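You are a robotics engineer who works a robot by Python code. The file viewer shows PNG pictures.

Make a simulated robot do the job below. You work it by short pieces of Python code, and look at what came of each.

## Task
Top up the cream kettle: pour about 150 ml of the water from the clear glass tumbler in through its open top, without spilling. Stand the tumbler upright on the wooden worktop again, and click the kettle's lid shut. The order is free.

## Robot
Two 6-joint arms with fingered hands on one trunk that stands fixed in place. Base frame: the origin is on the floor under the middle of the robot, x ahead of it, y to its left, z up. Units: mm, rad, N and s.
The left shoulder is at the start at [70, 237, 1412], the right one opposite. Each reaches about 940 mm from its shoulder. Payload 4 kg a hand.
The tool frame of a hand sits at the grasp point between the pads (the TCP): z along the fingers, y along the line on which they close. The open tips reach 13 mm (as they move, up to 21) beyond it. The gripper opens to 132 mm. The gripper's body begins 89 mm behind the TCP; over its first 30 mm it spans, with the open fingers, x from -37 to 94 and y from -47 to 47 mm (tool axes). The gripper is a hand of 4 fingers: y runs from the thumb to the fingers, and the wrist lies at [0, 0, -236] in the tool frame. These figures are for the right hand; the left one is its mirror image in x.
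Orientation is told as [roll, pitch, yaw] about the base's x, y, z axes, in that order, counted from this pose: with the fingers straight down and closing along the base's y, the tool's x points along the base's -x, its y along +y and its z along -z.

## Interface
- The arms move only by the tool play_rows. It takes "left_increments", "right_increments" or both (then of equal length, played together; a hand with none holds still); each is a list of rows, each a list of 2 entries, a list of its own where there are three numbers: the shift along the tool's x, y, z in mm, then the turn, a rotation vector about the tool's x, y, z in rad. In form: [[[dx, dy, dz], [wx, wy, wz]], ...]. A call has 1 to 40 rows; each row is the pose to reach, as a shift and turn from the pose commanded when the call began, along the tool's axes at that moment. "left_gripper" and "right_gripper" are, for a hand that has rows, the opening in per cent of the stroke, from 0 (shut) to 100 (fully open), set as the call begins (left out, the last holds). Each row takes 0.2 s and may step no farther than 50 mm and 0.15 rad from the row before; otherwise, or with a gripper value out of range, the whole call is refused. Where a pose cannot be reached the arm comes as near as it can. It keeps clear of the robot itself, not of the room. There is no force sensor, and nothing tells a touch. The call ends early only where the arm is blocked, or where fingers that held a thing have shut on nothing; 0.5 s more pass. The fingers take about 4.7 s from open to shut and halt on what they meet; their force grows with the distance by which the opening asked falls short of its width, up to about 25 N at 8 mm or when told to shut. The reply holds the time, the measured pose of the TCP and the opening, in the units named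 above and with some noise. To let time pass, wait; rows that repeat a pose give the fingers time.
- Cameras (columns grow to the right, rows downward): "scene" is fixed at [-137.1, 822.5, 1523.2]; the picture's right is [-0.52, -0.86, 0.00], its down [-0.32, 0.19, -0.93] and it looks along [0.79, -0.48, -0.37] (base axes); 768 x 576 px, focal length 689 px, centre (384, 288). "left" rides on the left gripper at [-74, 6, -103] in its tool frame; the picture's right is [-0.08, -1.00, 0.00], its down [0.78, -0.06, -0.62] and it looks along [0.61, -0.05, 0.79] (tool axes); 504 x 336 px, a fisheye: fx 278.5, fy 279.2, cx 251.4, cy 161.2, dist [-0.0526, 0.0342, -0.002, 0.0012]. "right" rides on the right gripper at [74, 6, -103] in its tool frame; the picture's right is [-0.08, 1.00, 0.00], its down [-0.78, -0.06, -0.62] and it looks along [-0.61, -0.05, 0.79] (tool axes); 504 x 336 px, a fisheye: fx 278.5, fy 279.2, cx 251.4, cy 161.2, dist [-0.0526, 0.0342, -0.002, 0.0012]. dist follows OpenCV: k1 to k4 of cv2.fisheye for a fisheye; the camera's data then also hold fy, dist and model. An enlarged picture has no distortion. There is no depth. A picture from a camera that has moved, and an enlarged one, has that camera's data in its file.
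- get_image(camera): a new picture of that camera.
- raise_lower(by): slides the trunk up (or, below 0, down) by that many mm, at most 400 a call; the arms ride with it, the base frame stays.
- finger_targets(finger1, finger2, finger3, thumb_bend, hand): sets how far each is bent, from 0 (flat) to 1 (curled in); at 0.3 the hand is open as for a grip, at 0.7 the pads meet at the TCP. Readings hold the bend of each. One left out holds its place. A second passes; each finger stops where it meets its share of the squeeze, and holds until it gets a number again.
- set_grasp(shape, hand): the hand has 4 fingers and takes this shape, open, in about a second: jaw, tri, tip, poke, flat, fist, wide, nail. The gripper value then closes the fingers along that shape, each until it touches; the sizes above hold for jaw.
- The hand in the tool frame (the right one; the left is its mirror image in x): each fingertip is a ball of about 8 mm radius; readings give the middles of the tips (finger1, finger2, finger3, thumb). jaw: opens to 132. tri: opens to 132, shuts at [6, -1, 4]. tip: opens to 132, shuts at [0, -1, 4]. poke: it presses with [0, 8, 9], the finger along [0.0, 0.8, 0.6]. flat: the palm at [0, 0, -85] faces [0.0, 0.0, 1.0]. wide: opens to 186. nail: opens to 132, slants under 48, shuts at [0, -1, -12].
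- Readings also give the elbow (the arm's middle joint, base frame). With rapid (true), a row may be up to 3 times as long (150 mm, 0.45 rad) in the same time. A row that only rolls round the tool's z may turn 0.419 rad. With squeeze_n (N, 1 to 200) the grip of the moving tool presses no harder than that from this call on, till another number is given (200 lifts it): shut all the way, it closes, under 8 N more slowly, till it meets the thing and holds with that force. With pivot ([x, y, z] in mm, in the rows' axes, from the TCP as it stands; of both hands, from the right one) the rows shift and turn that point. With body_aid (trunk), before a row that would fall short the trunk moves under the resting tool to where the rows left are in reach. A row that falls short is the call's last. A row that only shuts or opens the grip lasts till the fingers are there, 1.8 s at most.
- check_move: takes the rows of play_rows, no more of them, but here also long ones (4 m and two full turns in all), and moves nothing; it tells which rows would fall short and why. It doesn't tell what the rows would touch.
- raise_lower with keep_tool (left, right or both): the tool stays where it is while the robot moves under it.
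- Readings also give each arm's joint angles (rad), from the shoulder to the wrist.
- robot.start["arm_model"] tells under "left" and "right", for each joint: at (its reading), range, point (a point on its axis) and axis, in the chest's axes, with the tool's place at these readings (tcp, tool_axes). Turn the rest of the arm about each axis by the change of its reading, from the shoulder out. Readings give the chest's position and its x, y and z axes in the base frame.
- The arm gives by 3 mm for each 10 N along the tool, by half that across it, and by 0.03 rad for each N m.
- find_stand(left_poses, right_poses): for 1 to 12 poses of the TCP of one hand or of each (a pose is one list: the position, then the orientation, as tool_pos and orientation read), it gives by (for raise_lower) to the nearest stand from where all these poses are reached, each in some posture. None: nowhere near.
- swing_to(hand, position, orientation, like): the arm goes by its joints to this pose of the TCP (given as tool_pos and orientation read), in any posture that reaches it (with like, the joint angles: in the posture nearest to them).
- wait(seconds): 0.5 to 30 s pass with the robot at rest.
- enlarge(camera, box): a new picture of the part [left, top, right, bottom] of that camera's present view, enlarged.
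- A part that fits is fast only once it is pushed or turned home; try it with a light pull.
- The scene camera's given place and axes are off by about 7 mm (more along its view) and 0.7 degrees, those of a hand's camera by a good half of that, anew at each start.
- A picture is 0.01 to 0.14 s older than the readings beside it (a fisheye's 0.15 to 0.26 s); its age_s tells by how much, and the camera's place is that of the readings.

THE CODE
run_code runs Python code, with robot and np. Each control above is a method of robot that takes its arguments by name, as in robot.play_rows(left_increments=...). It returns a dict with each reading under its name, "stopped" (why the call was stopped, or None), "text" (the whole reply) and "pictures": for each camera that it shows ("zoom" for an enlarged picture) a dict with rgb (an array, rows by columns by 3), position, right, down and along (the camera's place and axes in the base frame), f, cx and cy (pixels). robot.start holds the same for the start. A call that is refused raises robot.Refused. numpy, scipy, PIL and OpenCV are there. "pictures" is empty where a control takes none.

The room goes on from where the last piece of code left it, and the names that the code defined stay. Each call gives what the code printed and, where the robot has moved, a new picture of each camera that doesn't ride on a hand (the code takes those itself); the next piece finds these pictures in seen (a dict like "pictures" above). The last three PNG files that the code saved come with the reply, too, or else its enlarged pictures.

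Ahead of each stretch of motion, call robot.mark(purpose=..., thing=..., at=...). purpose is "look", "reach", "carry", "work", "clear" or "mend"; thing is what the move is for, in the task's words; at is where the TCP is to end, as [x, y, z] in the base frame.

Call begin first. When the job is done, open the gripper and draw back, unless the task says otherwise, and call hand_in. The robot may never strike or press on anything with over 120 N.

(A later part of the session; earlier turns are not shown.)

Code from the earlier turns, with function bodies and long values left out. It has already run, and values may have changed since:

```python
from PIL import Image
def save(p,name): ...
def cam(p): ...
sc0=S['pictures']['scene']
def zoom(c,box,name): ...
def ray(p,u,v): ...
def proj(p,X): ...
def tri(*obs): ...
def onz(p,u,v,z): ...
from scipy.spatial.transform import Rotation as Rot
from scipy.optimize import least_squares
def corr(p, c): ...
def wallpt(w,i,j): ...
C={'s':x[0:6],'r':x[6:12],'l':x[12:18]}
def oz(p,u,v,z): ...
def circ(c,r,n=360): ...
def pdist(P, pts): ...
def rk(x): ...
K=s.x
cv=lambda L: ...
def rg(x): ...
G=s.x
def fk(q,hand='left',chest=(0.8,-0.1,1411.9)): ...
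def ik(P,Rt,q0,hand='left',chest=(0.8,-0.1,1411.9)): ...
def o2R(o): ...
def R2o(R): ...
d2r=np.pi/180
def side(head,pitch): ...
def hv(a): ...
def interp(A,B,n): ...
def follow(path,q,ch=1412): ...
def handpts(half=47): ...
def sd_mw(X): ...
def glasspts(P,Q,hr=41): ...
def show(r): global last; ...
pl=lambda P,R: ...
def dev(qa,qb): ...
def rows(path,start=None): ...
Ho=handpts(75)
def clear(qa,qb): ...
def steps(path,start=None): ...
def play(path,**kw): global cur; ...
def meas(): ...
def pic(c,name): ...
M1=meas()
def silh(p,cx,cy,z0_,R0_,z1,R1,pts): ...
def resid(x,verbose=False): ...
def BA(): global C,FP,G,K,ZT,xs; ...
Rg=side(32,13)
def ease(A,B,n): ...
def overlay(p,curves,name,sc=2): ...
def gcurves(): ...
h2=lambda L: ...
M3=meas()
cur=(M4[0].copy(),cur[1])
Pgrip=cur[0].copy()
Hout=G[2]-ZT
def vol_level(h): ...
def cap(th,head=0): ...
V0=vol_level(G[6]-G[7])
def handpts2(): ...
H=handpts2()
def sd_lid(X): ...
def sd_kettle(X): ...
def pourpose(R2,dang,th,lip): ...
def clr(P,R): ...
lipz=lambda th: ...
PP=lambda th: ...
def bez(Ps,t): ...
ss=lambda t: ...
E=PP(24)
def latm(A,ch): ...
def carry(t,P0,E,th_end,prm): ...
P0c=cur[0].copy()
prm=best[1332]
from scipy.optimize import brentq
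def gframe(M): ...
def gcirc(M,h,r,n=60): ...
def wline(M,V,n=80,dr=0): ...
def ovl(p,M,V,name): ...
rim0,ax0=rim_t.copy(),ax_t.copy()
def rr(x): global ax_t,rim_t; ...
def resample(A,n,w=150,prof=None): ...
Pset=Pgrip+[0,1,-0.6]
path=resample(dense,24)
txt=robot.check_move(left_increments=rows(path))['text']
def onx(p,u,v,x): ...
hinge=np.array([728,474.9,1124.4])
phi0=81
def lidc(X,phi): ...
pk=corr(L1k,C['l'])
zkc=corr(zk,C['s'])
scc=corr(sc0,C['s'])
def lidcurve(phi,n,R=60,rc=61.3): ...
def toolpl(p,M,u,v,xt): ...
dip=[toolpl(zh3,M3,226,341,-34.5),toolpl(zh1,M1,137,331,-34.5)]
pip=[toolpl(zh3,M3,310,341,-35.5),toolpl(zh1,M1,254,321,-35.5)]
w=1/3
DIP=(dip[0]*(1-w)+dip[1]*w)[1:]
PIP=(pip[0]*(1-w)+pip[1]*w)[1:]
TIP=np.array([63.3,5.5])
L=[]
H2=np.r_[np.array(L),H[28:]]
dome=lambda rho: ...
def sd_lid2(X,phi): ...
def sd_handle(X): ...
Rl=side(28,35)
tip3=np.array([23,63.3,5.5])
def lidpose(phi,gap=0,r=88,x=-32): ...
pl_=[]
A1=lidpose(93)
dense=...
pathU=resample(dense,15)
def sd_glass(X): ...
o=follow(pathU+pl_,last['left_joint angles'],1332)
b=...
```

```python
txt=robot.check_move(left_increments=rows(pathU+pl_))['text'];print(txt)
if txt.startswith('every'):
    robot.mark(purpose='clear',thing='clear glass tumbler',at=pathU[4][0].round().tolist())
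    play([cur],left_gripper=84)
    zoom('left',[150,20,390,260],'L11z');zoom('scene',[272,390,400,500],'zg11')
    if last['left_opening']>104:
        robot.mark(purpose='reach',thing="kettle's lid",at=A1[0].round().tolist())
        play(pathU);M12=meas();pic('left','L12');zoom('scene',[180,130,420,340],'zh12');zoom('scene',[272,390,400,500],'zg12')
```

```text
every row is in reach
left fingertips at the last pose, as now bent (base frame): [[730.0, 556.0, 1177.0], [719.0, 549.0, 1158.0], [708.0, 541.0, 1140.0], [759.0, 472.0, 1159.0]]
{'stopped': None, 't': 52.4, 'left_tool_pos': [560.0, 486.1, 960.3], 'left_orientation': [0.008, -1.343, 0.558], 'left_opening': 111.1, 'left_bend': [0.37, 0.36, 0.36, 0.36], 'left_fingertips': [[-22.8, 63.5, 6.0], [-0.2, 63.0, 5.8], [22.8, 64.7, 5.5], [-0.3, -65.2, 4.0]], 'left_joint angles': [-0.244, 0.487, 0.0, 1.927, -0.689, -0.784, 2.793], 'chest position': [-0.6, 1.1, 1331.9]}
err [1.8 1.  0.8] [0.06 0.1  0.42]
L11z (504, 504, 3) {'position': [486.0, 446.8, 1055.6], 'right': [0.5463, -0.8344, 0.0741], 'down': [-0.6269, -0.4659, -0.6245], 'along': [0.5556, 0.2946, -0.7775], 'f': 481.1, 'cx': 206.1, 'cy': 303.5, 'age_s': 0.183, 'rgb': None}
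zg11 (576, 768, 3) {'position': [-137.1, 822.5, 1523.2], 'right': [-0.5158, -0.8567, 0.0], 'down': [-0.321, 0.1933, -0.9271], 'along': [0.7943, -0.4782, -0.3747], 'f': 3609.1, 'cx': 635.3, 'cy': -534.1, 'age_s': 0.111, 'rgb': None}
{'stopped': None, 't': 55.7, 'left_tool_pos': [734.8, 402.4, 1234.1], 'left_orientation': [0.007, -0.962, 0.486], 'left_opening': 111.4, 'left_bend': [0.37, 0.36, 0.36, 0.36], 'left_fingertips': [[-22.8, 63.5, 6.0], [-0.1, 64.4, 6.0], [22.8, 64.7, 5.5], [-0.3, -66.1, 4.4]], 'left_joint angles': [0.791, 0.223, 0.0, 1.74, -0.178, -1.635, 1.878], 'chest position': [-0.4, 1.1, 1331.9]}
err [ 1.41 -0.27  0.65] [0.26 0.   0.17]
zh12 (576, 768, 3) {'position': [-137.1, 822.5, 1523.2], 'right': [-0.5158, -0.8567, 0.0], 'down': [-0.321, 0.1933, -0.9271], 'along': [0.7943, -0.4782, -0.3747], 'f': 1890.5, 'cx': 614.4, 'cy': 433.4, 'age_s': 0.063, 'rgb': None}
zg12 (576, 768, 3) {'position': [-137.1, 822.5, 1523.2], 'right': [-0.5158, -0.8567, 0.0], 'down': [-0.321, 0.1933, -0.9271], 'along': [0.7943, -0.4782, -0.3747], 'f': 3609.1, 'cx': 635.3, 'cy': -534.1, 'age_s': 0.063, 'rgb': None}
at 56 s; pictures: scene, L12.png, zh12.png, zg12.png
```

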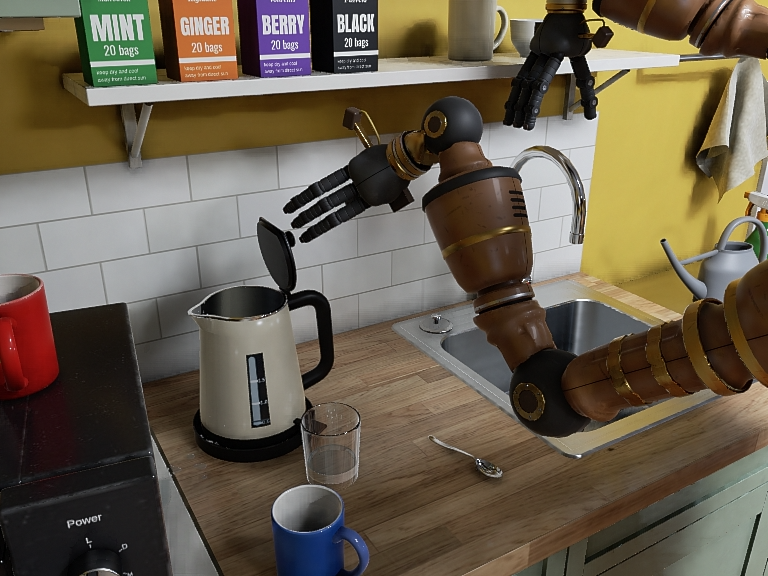

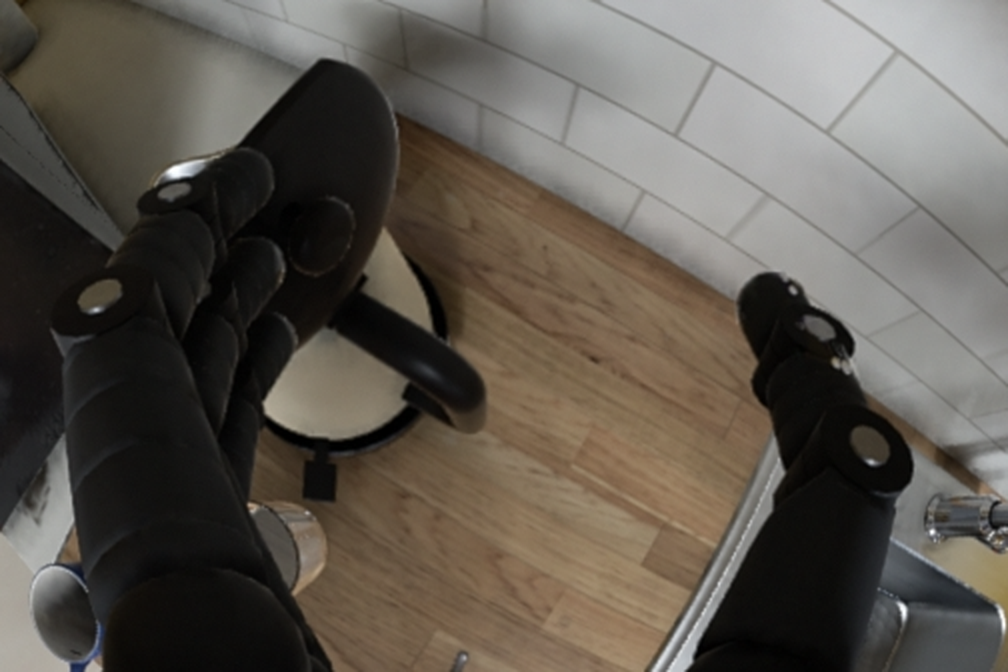

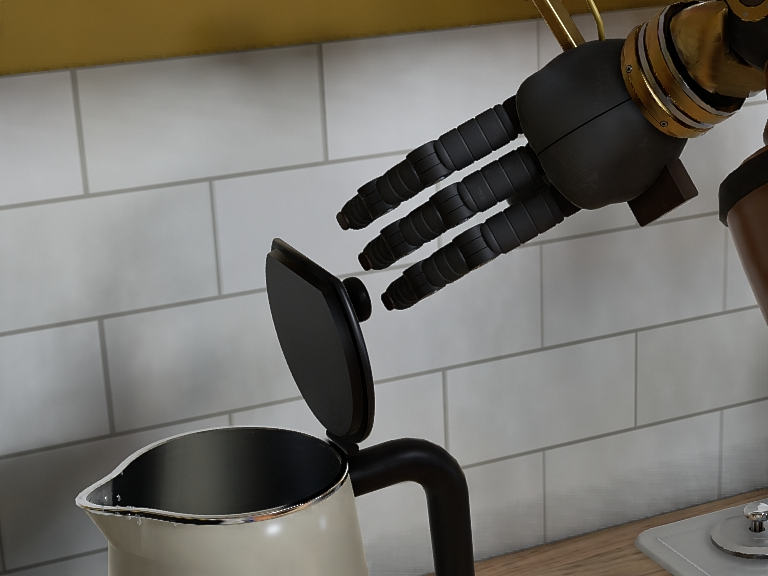

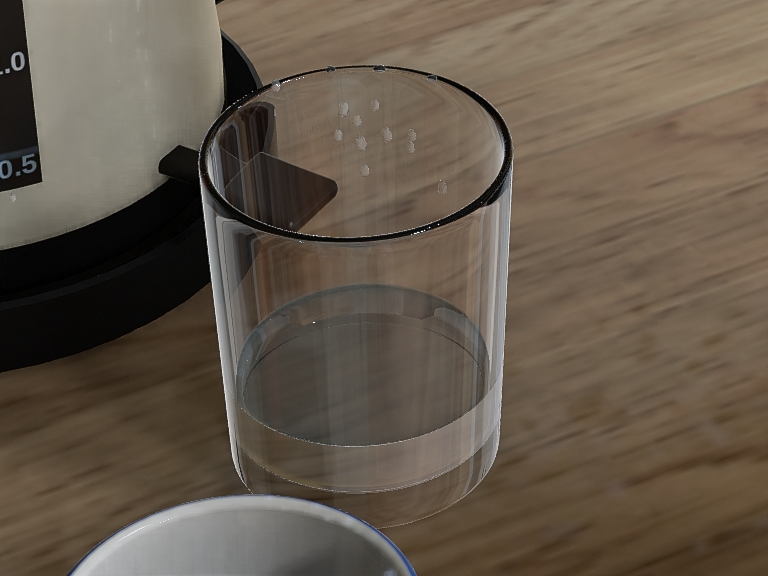

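```python
pc=corr(zg12,C['s'])
rim12=[(198,162),(215,122),(260,88),(310,71),(362,65),(420,71),(470,93),(503,122),(513,152),(495,197),(440,229),(350,242),(280,234),(220,203)]
w12=[(285,436),(320,443),(360,446),(410,440),(450,427)];f12=[(280,475),(320,488),(360,492),(410,485),(450,468)]
Rz=lambda z:G[4]+(G[3]-G[4])*(z-ZT)/Hout
s=least_squares(lambda x:np.r_[pdist(proj(pc,circ([x[0],x[1],G[2]],G[3])),rim12),pdist(proj(pc,circ([x[0],x[1],x[2]],Rz(x[2])-1.2)),w12),pdist(proj(pc,circ([x[0],x[1],x[3]],Rz(x[3])-1.2)),f12)],[565,487,937,922])
print(s.x,s.fun.round(1),'left',vol_level(s.x[2]-s.x[3]),vol_level(s.x[2]-G[7]),'V0',V0)
zoom('scene',[225,345,300,435],'gauge2')
a=gauge0['rgb'][440:545,295:450];b=gauge2['rgb'][440:545,295:450]
Image.fromarray(np.clip(np.hstack([a,b]).astype(float)*1.8,0,255).astype('uint8')).resize((1550,525),Image.BICUBIC).save('gg.png')
for nm,g in(('0',gauge0),('2',gauge2)):
    print(nm,[(v,int(g['rgb'][v,int(319+(v-490)*.077)-2:int(319+(v-490)*.077)+3,2].mean())) for v in range(478,534,2)])
pg=corr(gauge0,C['s'])
def gz(u,v):
    o,d=ray(pg,u,v);Rk=lambda z:np.interp(z,[960,1070],[76.6,65.1])
    t=brentq(lambda t:np.hypot(*((o+t*d)[:2]-K[:2]))-(76.6-((o+t*d)[2]-960)*.1045),800,(K[:2]-o[:2])@d[:2]/(d[:2]@d[:2]));return (o+t*d)[2]
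print([gz(*q) for q in((328,504),(317,379),(305,236))],[gz(319+(v-490)*.077,v) for v in(490,500,520,530)])
```

```text
[566.57 486.66 936.9  922.61] [-1.   0.1 -0.8 -1.3 -1.5 -0.7  3.1  2.6  0.7 -3.7 -1.9  1.9  1.5  1.2 -0.9  1.5  1.2  0.1 -2.2  0.4  0.2 -0.5 -0.5  0.4] left 51.89451512756308 53.99879388259969 V0 194.8581545636596
gauge2 (576, 768, 3) {'position': [-137.1, 822.5, 1523.2], 'right': [-0.5158, -0.8567, 0.0], 'down': [-0.321, 0.1933, -0.9271], 'along': [0.7943, -0.4782, -0.3747], 'f': 4411.1, 'cx': 1161.6, 'cy': -364.8, 'age_s': 0.063, 'rgb': None}
0 [(478, 9), (480, 10), (482, 9), (484, 9), (486, 8), (488, 8), (490, 9), (492, 9), (494, 8), (496, 9), (498, 9), (500, 9), (502, 9), (504, 9), (506, 9), (508, 8), (510, 9), (512, 9), (514, 9), (516, 13), (518, 29), (520, 41), (522, 41), (524, 38), (526, 21), (528, 9), (530, 3), (532, 92)]
2 [(478, 12), (480, 12), (482, 12), (484, 12), (486, 26), (488, 45), (490, 49), (492, 48), (494, 35), (496, 14), (498, 10), (500, 9), (502, 9), (504, 9), (506, 9), (508, 9), (510, 10), (512, 11), (514, 10), (516, 9), (518, 10), (520, 11), (522, 10), (524, 10), (526, 10), (528, 10), (530, 4), (532, 107)]
[np.float64(966.8384991794304), np.float64(996.8187967369303), np.float64(1030.4322238523484)] [np.float64(970.4067354885285), np.float64(967.9928002974833), np.float64(963.1542002409965), np.float64(960.7295194637577)]
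at 56 s; pictures: gauge2.png, gg.png
```

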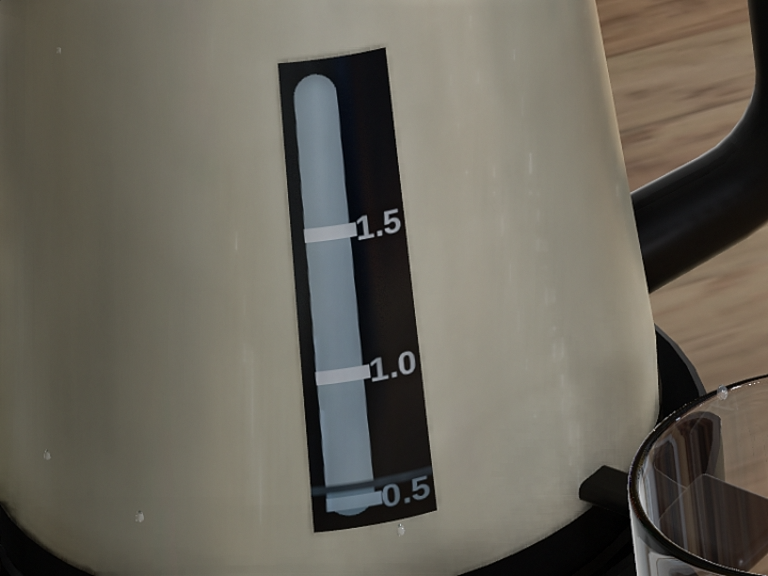

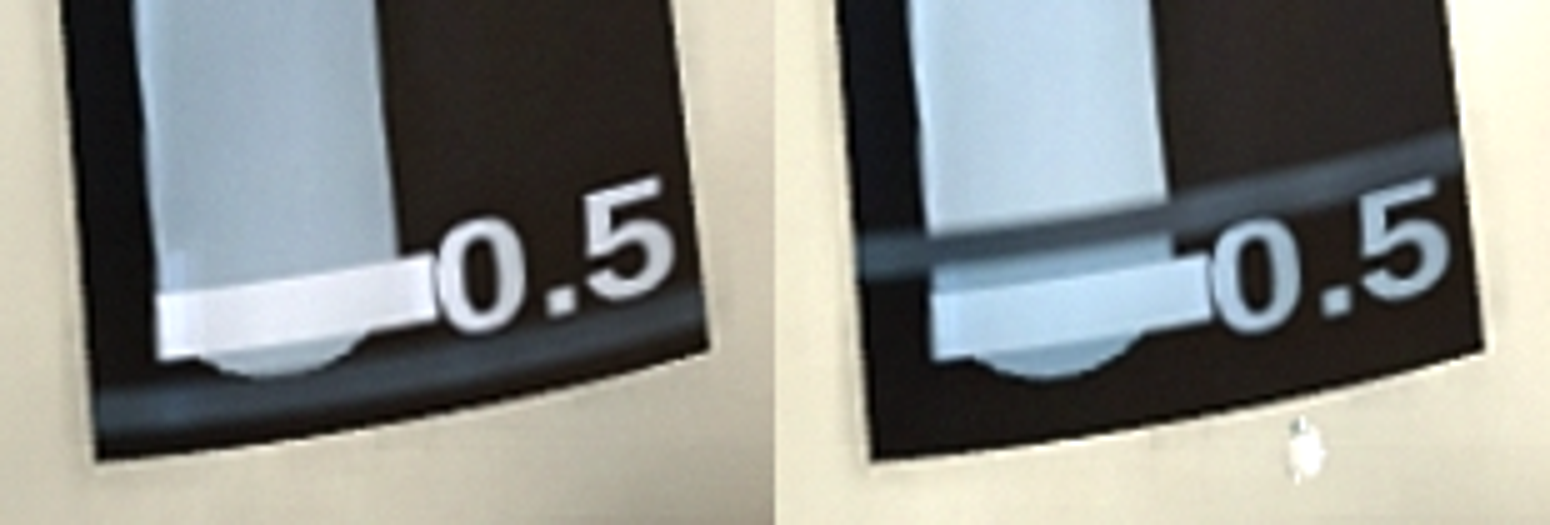

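```python
cur=(cur[0]+[1.2,0,0.5],cur[1])
path=[lidpose(p) for p in(88,81,72,62,51,40,30,21,13,7,3,0)]+[lidpose(0,gap=-2),lidpose(0,gap=-4)]
robot.mark(purpose='work',thing="click the kettle's lid shut",at=path[-1][0].round().tolist())
play(path);M13=meas();print('tip',M13[0]+M13[1]@np.array(last['left_fingertips'][2]))
pic('left','L13');zoom('scene',[180,235,340,355],'zk13')
```

```text
{'stopped': None, 't': 58.7, 'left_tool_pos': [732.0, 509.9, 1158.7], 'left_orientation': [0.015, -0.964, 0.481], 'left_opening': 111.4, 'left_bend': [0.37, 0.36, 0.36, 0.36], 'left_fingertips': [[-22.8, 63.5, 6.0], [-0.1, 64.4, 6.0], [22.8, 64.7, 5.5], [-0.3, -66.1, 4.4]], 'left_joint angles': [0.63, 0.513, 0.0, 1.632, 0.096, -1.382, 1.976], 'chest position': [-1.1, 0.6, 1331.9]}
err [-1.39 -1.19  0.47] [0.54 0.02 0.26]
tip [ 693.8   563.03 1137.39]
zk13 (576, 768, 3) {'position': [-137.1, 822.5, 1523.2], 'right': [-0.5158, -0.8567, 0.0], 'down': [-0.321, 0.1933, -0.9271], 'along': [0.7943, -0.4782, -0.3747], 'f': 3308.3, 'cx': 979.2, 'cy': 254.4, 'age_s': 0.064, 'rgb': None}
at 59 s; pictures: scene, L13.png, zk13.png
```

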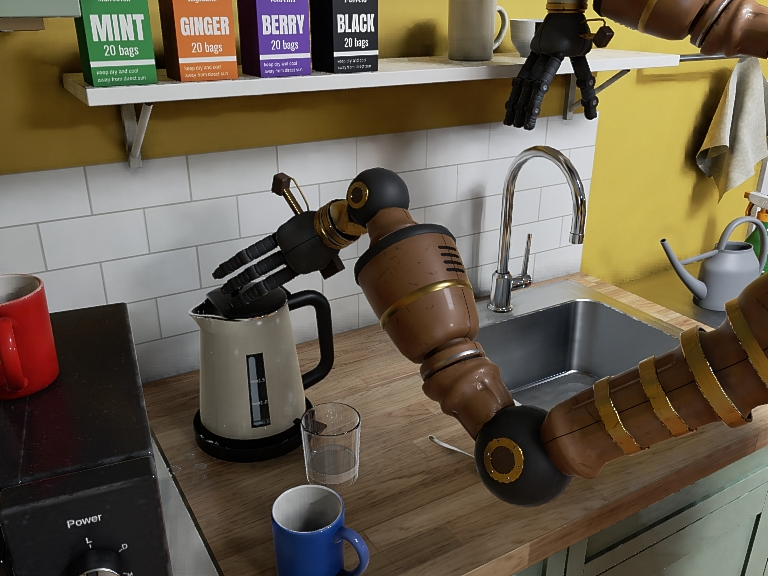

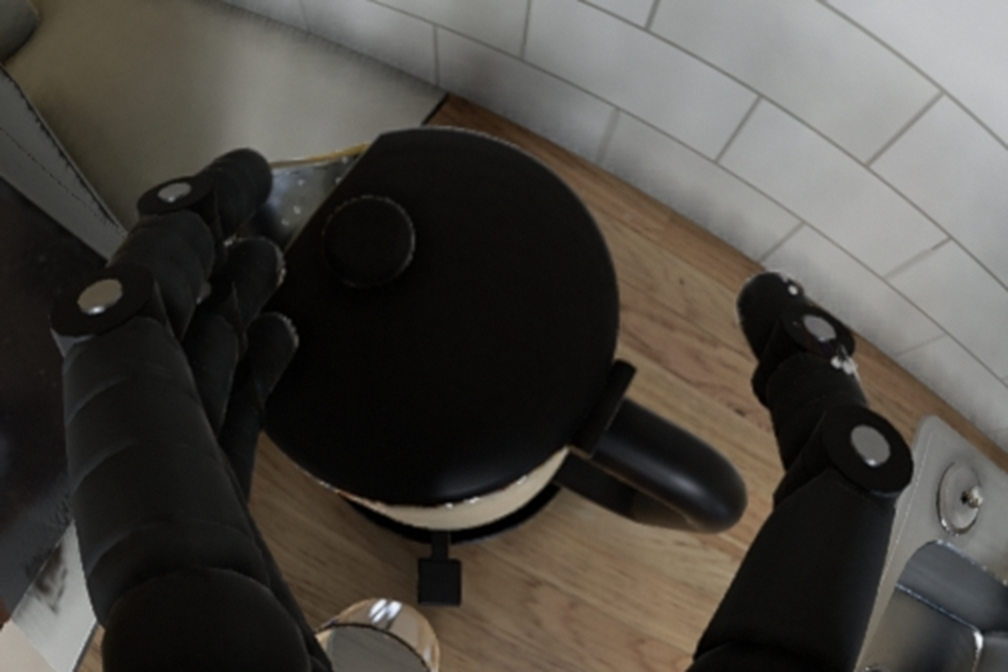

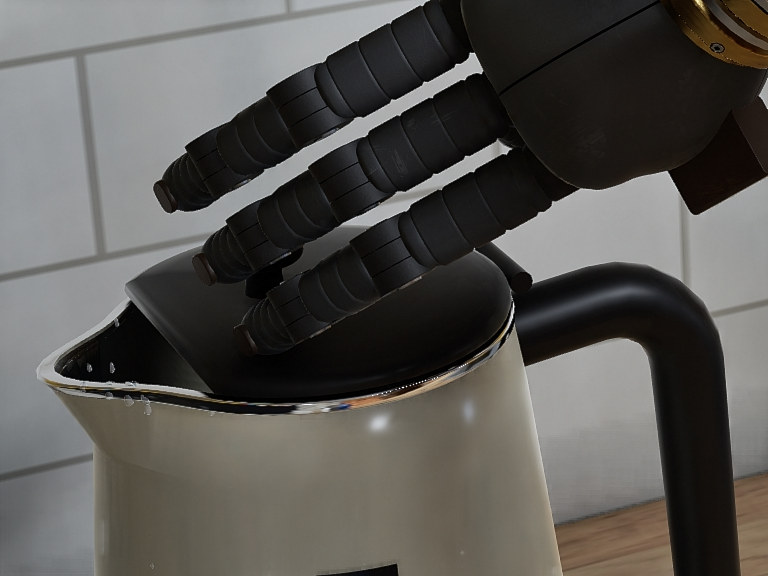

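```python
pz=corr(zk13,C['s']);print(onx(pz,125,284,767.5),onx(pz,213,389,687))
zoom('scene',[185,280,265,340],'e13')
path=[lidpose(0,gap=-5.5),lidpose(0,gap=-7)]
robot.mark(purpose='work',thing="click the kettle's lid shut",at=path[-1][0].round().tolist())
play(path);M14=meas();print('tip',M14[0]+M14[1]@np.array(last['left_fingertips'][2]))
zoom('scene',[185,280,265,340],'e14')
```

```text
[ 767.5   579.19 1127.02] [ 687.    579.92 1125.51]
e13 (576, 768, 3) {'position': [-137.1, 822.5, 1523.2], 'right': [-0.5158, -0.8567, 0.0], 'down': [-0.321, 0.1933, -0.9271], 'along': [0.7943, -0.4782, -0.3747], 'f': 6616.6, 'cx': 1910.4, 'cy': 76.8, 'age_s': 0.064, 'rgb': None}
{'stopped': None, 't': 59.5, 'left_tool_pos': [732.4, 510.1, 1158.6], 'left_orientation': [0.03, -0.966, 0.467], 'left_opening': 111.4, 'left_bend': [0.37, 0.36, 0.36, 0.36], 'left_fingertips': [[-22.8, 63.5, 6.0], [-0.1, 64.4, 6.0], [22.8, 64.7, 5.5], [-0.3, -66.1, 4.4]], 'left_joint angles': [0.63, 0.51, 0.0, 1.63, 0.087, -1.379, 1.97], 'chest position': [0.4, -1.2, 1332.4]}
err [-0.99 -0.99  3.37] [1.03 0.14 0.17]
tip [ 694.25  563.47 1137.82]
e14 (576, 768, 3) {'position': [-137.1, 822.5, 1523.2], 'right': [-0.5158, -0.8567, 0.0], 'down': [-0.321, 0.1933, -0.9271], 'along': [0.7943, -0.4782, -0.3747], 'f': 6616.6, 'cx': 1910.4, 'cy': 76.8, 'age_s': 0.065, 'rgb': None}
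at 60 s; pictures: scene, e13.png, e14.png
```

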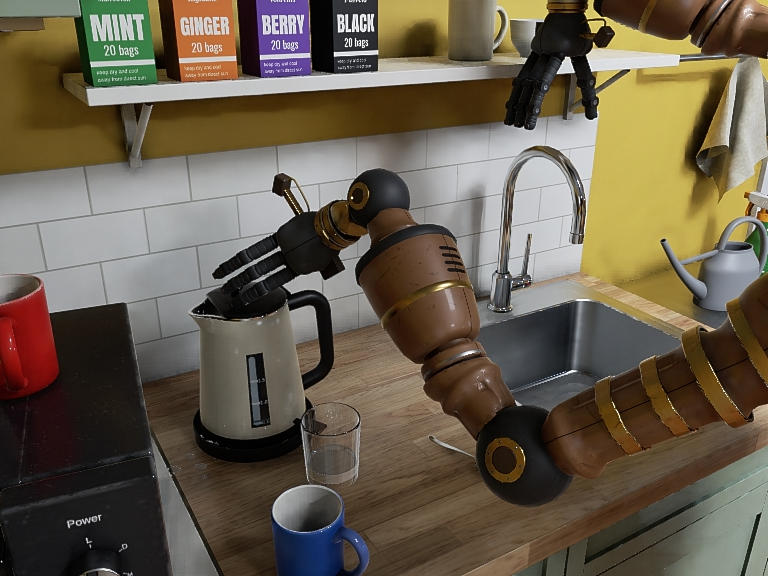

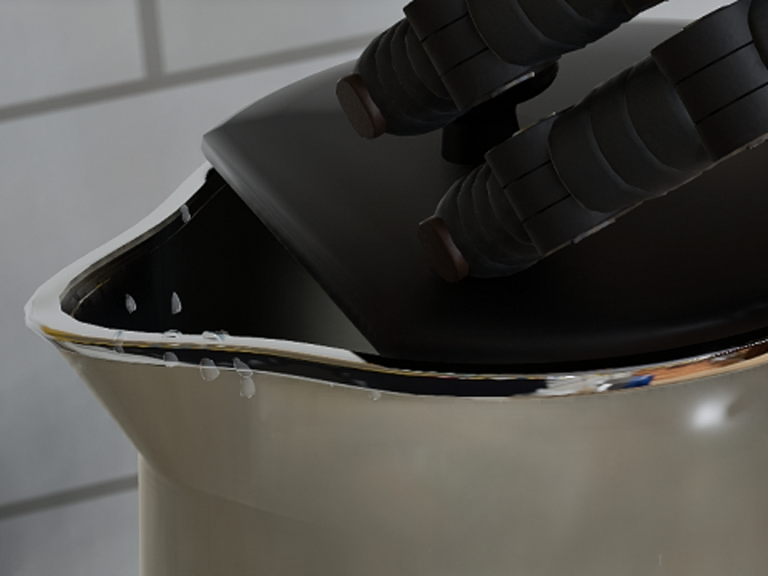

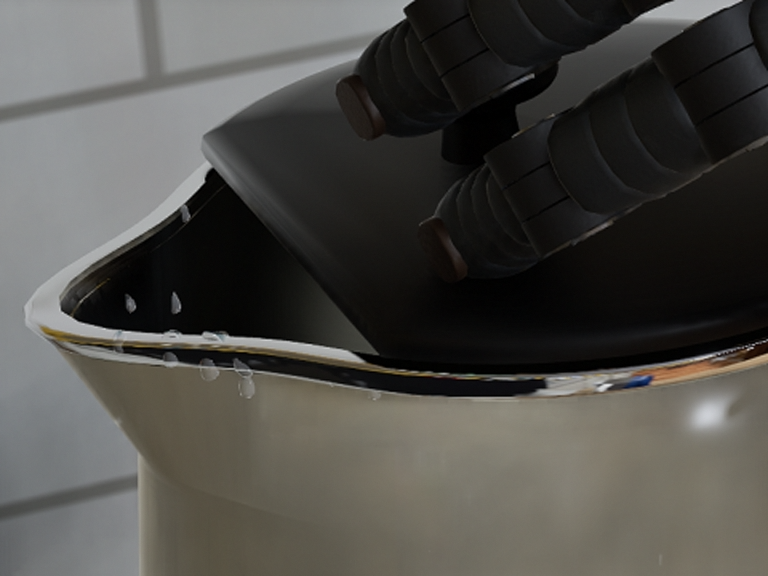

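```python
Pc=cur[0]+[-25,-14,45]
robot.mark(purpose='clear',thing="kettle's lid",at=Pc.round().tolist())
path=[(bez([cur[0],cur[0]+[0,0,30],Pc],t),Rl) for t in(.15,.45,.8,1)]
play(path,left_gripper=100)
zoom('scene',[185,280,265,340],'e15');zoom('scene',[185,255,305,345],'k15');zoom('left',[110,40,330,240],'L15z')
```

```text
{'stopped': None, 't': 60.8, 'left_tool_pos': [708.8, 495.7, 1198.1], 'left_orientation': [0.005, -0.965, 0.487], 'left_opening': 131.9, 'left_bend': [0.3, 0.29, 0.29, 0.28], 'left_fingertips': [[-23.3, 73.6, 5.8], [0.1, 73.8, 5.1], [23.3, 73.6, 6.0], [0.5, -75.9, 4.3]], 'left_joint angles': [0.653, 0.534, 0.0, 1.752, 0.12, -1.52, 1.986], 'chest position': [0.7, -0.8, 1333.0]}
err [ 0.41 -1.39 -2.13] [ 0.28 -0.18  0.14]
e15 (576, 768, 3) {'position': [-137.1, 822.5, 1523.2], 'right': [-0.5158, -0.8567, 0.0], 'down': [-0.321, 0.1933, -0.9271], 'along': [0.7943, -0.4782, -0.3747], 'f': 6616.6, 'cx': 1910.4, 'cy': 76.8, 'age_s': 0.049, 'rgb': None}
k15 (576, 768, 3) {'position': [-137.1, 822.5, 1523.2], 'right': [-0.5158, -0.8567, 0.0], 'down': [-0.321, 0.1933, -0.9271], 'along': [0.7943, -0.4782, -0.3747], 'f': 4411.1, 'cx': 1273.6, 'cy': 211.2, 'age_s': 0.049, 'rgb': None}
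L15z (504, 504, 3) {'position': [669.8, 480.9, 1319.2], 'right': [0.5089, -0.8587, 0.06], 'down': [-0.8136, -0.5027, -0.2924], 'along': [0.2811, 0.1, -0.9544], 'f': 542.2, 'cx': 333.0, 'cy': 306.1, 'age_s': 0.188, 'rgb': None}
at 61 s; pictures: scene, e15.png, k15.png, L15z.png
```

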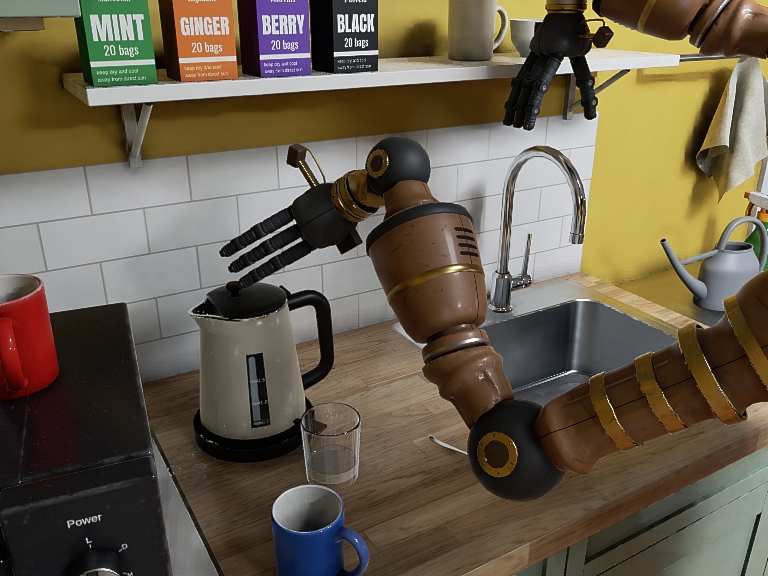

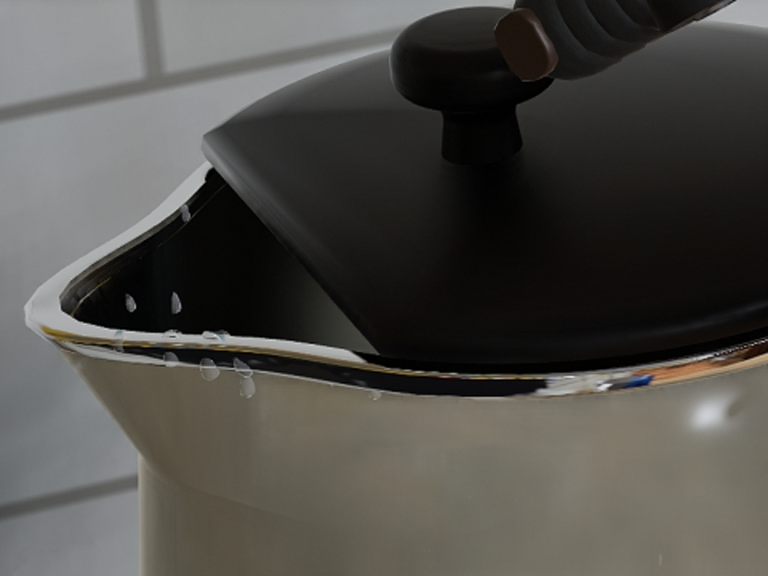

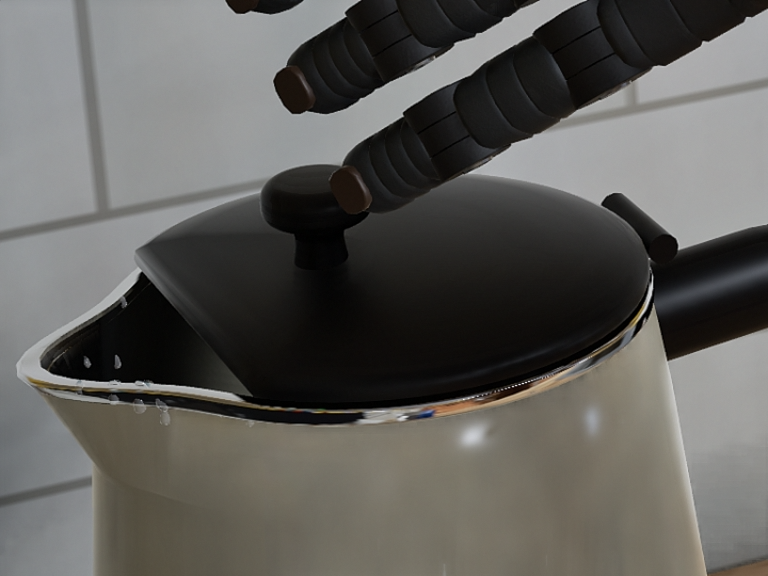

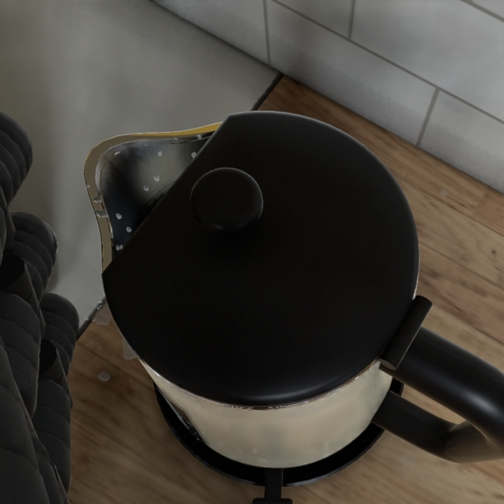

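```python
Pe=np.array([535,420,1140.]);Re=side(28,15)
dense=[(bez([cur[0],cur[0]+[-90,-40,0],Pe],t),side(28,35-20*t)) for t in np.linspace(0,1,30)]
path=resample(dense,8);print(steps(path))
for A in path:
    X=A[0]+Ho[:,:3]@A[1].T;print([round((v-Ho[:,3]).min()) for v in(sd_glass(X),*sd_lid2(X,0),sd_kettle(X))],end=' ')
txt=robot.check_move(left_increments=rows(path))['text'];print(txt)
if txt.startswith('every'):
    robot.mark(purpose='clear',thing='cream kettle',at=Pe.tolist())
    play(path);zoom('left',[150,0,340,110],'L16z');pic('left','L16')
    sc2=robot.get_image(camera='scene')['pictures']['scene']
    Image.fromarray(((sc2['rgb'].astype(int)+sc0['rgb'].astype(int))//2).astype('uint8')).resize((1152,864)).save('blend.png')
```

```text
(np.float64(38.63544577265559), 0.0682100681938826)
[180, 36, 44, 41] [171, 41, 59, 45] [158, 56, 83, 58] [145, 80, 112, 81] [132, 106, 142, 107] [117, 129, 169, 130] [107, 144, 187, 144] [104, 150, 194, 150] every row is in reach
left fingertips at the last pose, as now bent (base frame): [[510.0, 491.0, 1159.0], [504.0, 488.0, 1137.0], [500.0, 485.0, 1115.0], [574.0, 355.0, 1137.0]]
{'stopped': None, 't': 63.4, 'left_tool_pos': [533.2, 420.7, 1138.9], 'left_orientation': [-0.006, -1.307, 0.494], 'left_opening': 131.9, 'left_bend': [0.3, 0.29, 0.29, 0.28], 'left_fingertips': [[-23.3, 73.6, 5.8], [0.1, 73.8, 5.1], [23.3, 73.6, 6.0], [0.5, -75.9, 4.3]], 'left_joint angles': [-0.141, 0.681, 0.0, 2.429, -0.281, -1.29, 2.492], 'chest position': [0.5, -0.8, 1333.0]}
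err [-1.8  0.7 -1.1] [-0.13  0.06 -0.03]
L16z (504, 504, 3) {'position': [459.8, 388.4, 1236.9], 'right': [0.4861, -0.8706, 0.0759], 'down': [-0.6775, -0.4303, -0.5965], 'along': [0.5519, 0.2386, -0.799], 'f': 609.1, 'cx': 270.6, 'cy': 523.1, 'age_s': 0.172, 'rgb': None}
at 63 s; pictures: scene, L16z.png, L16.png, blend.png
```

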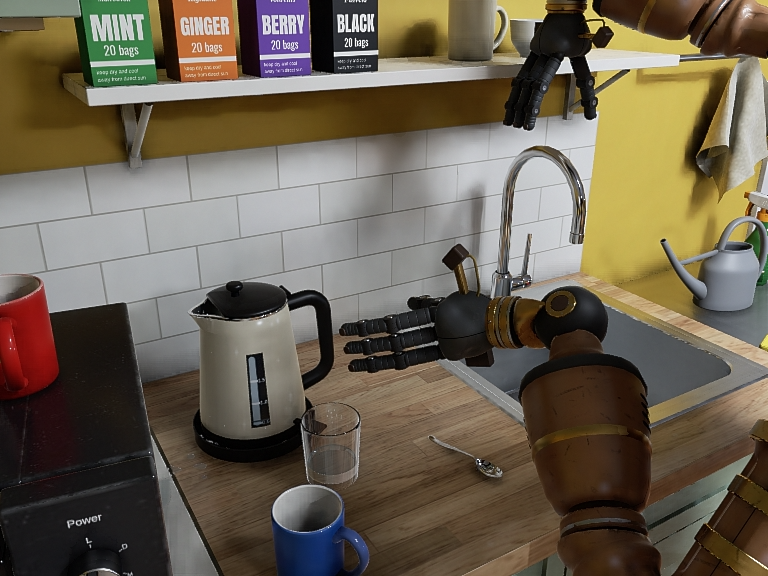

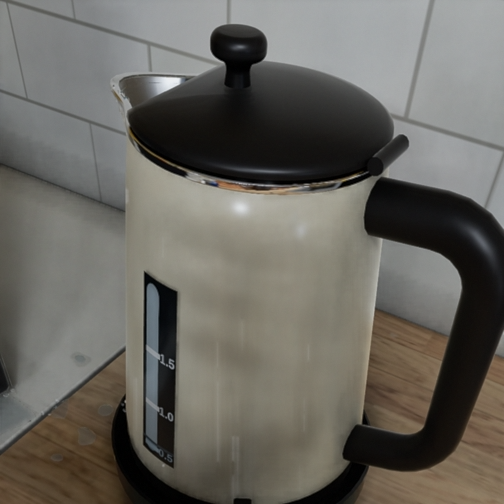

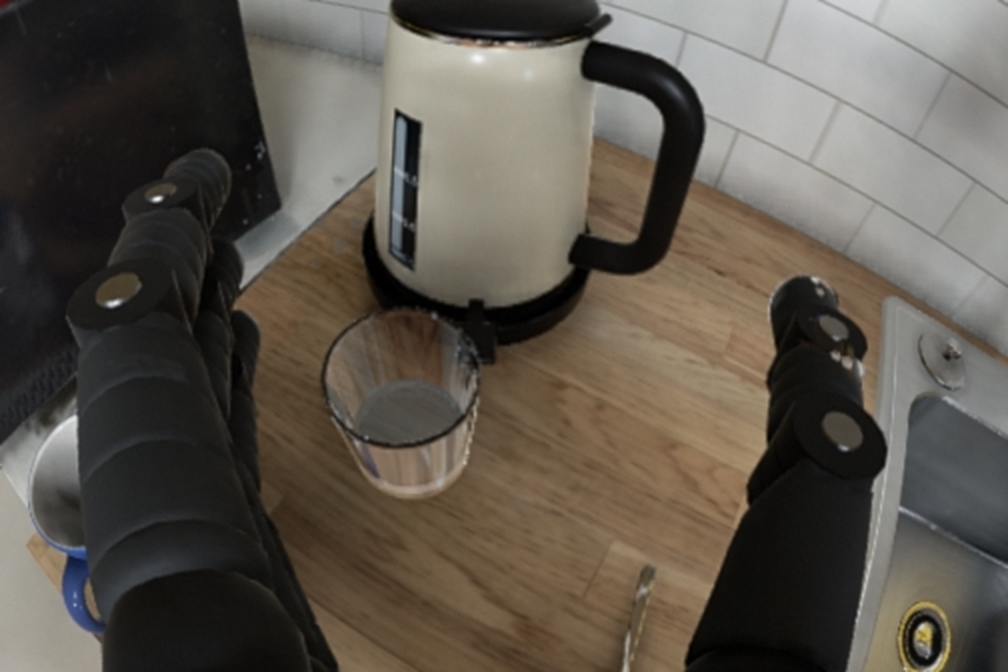

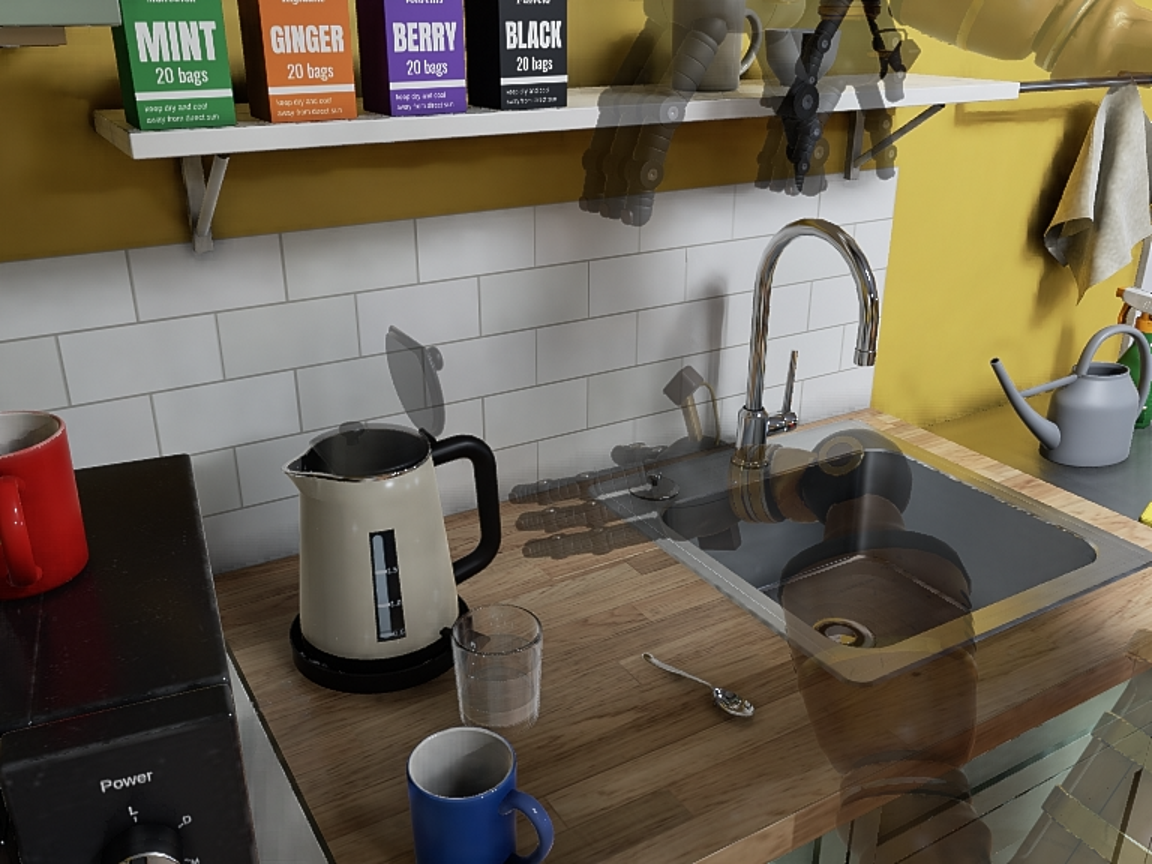

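Request:
hand_in()

```text
Handed in.
```

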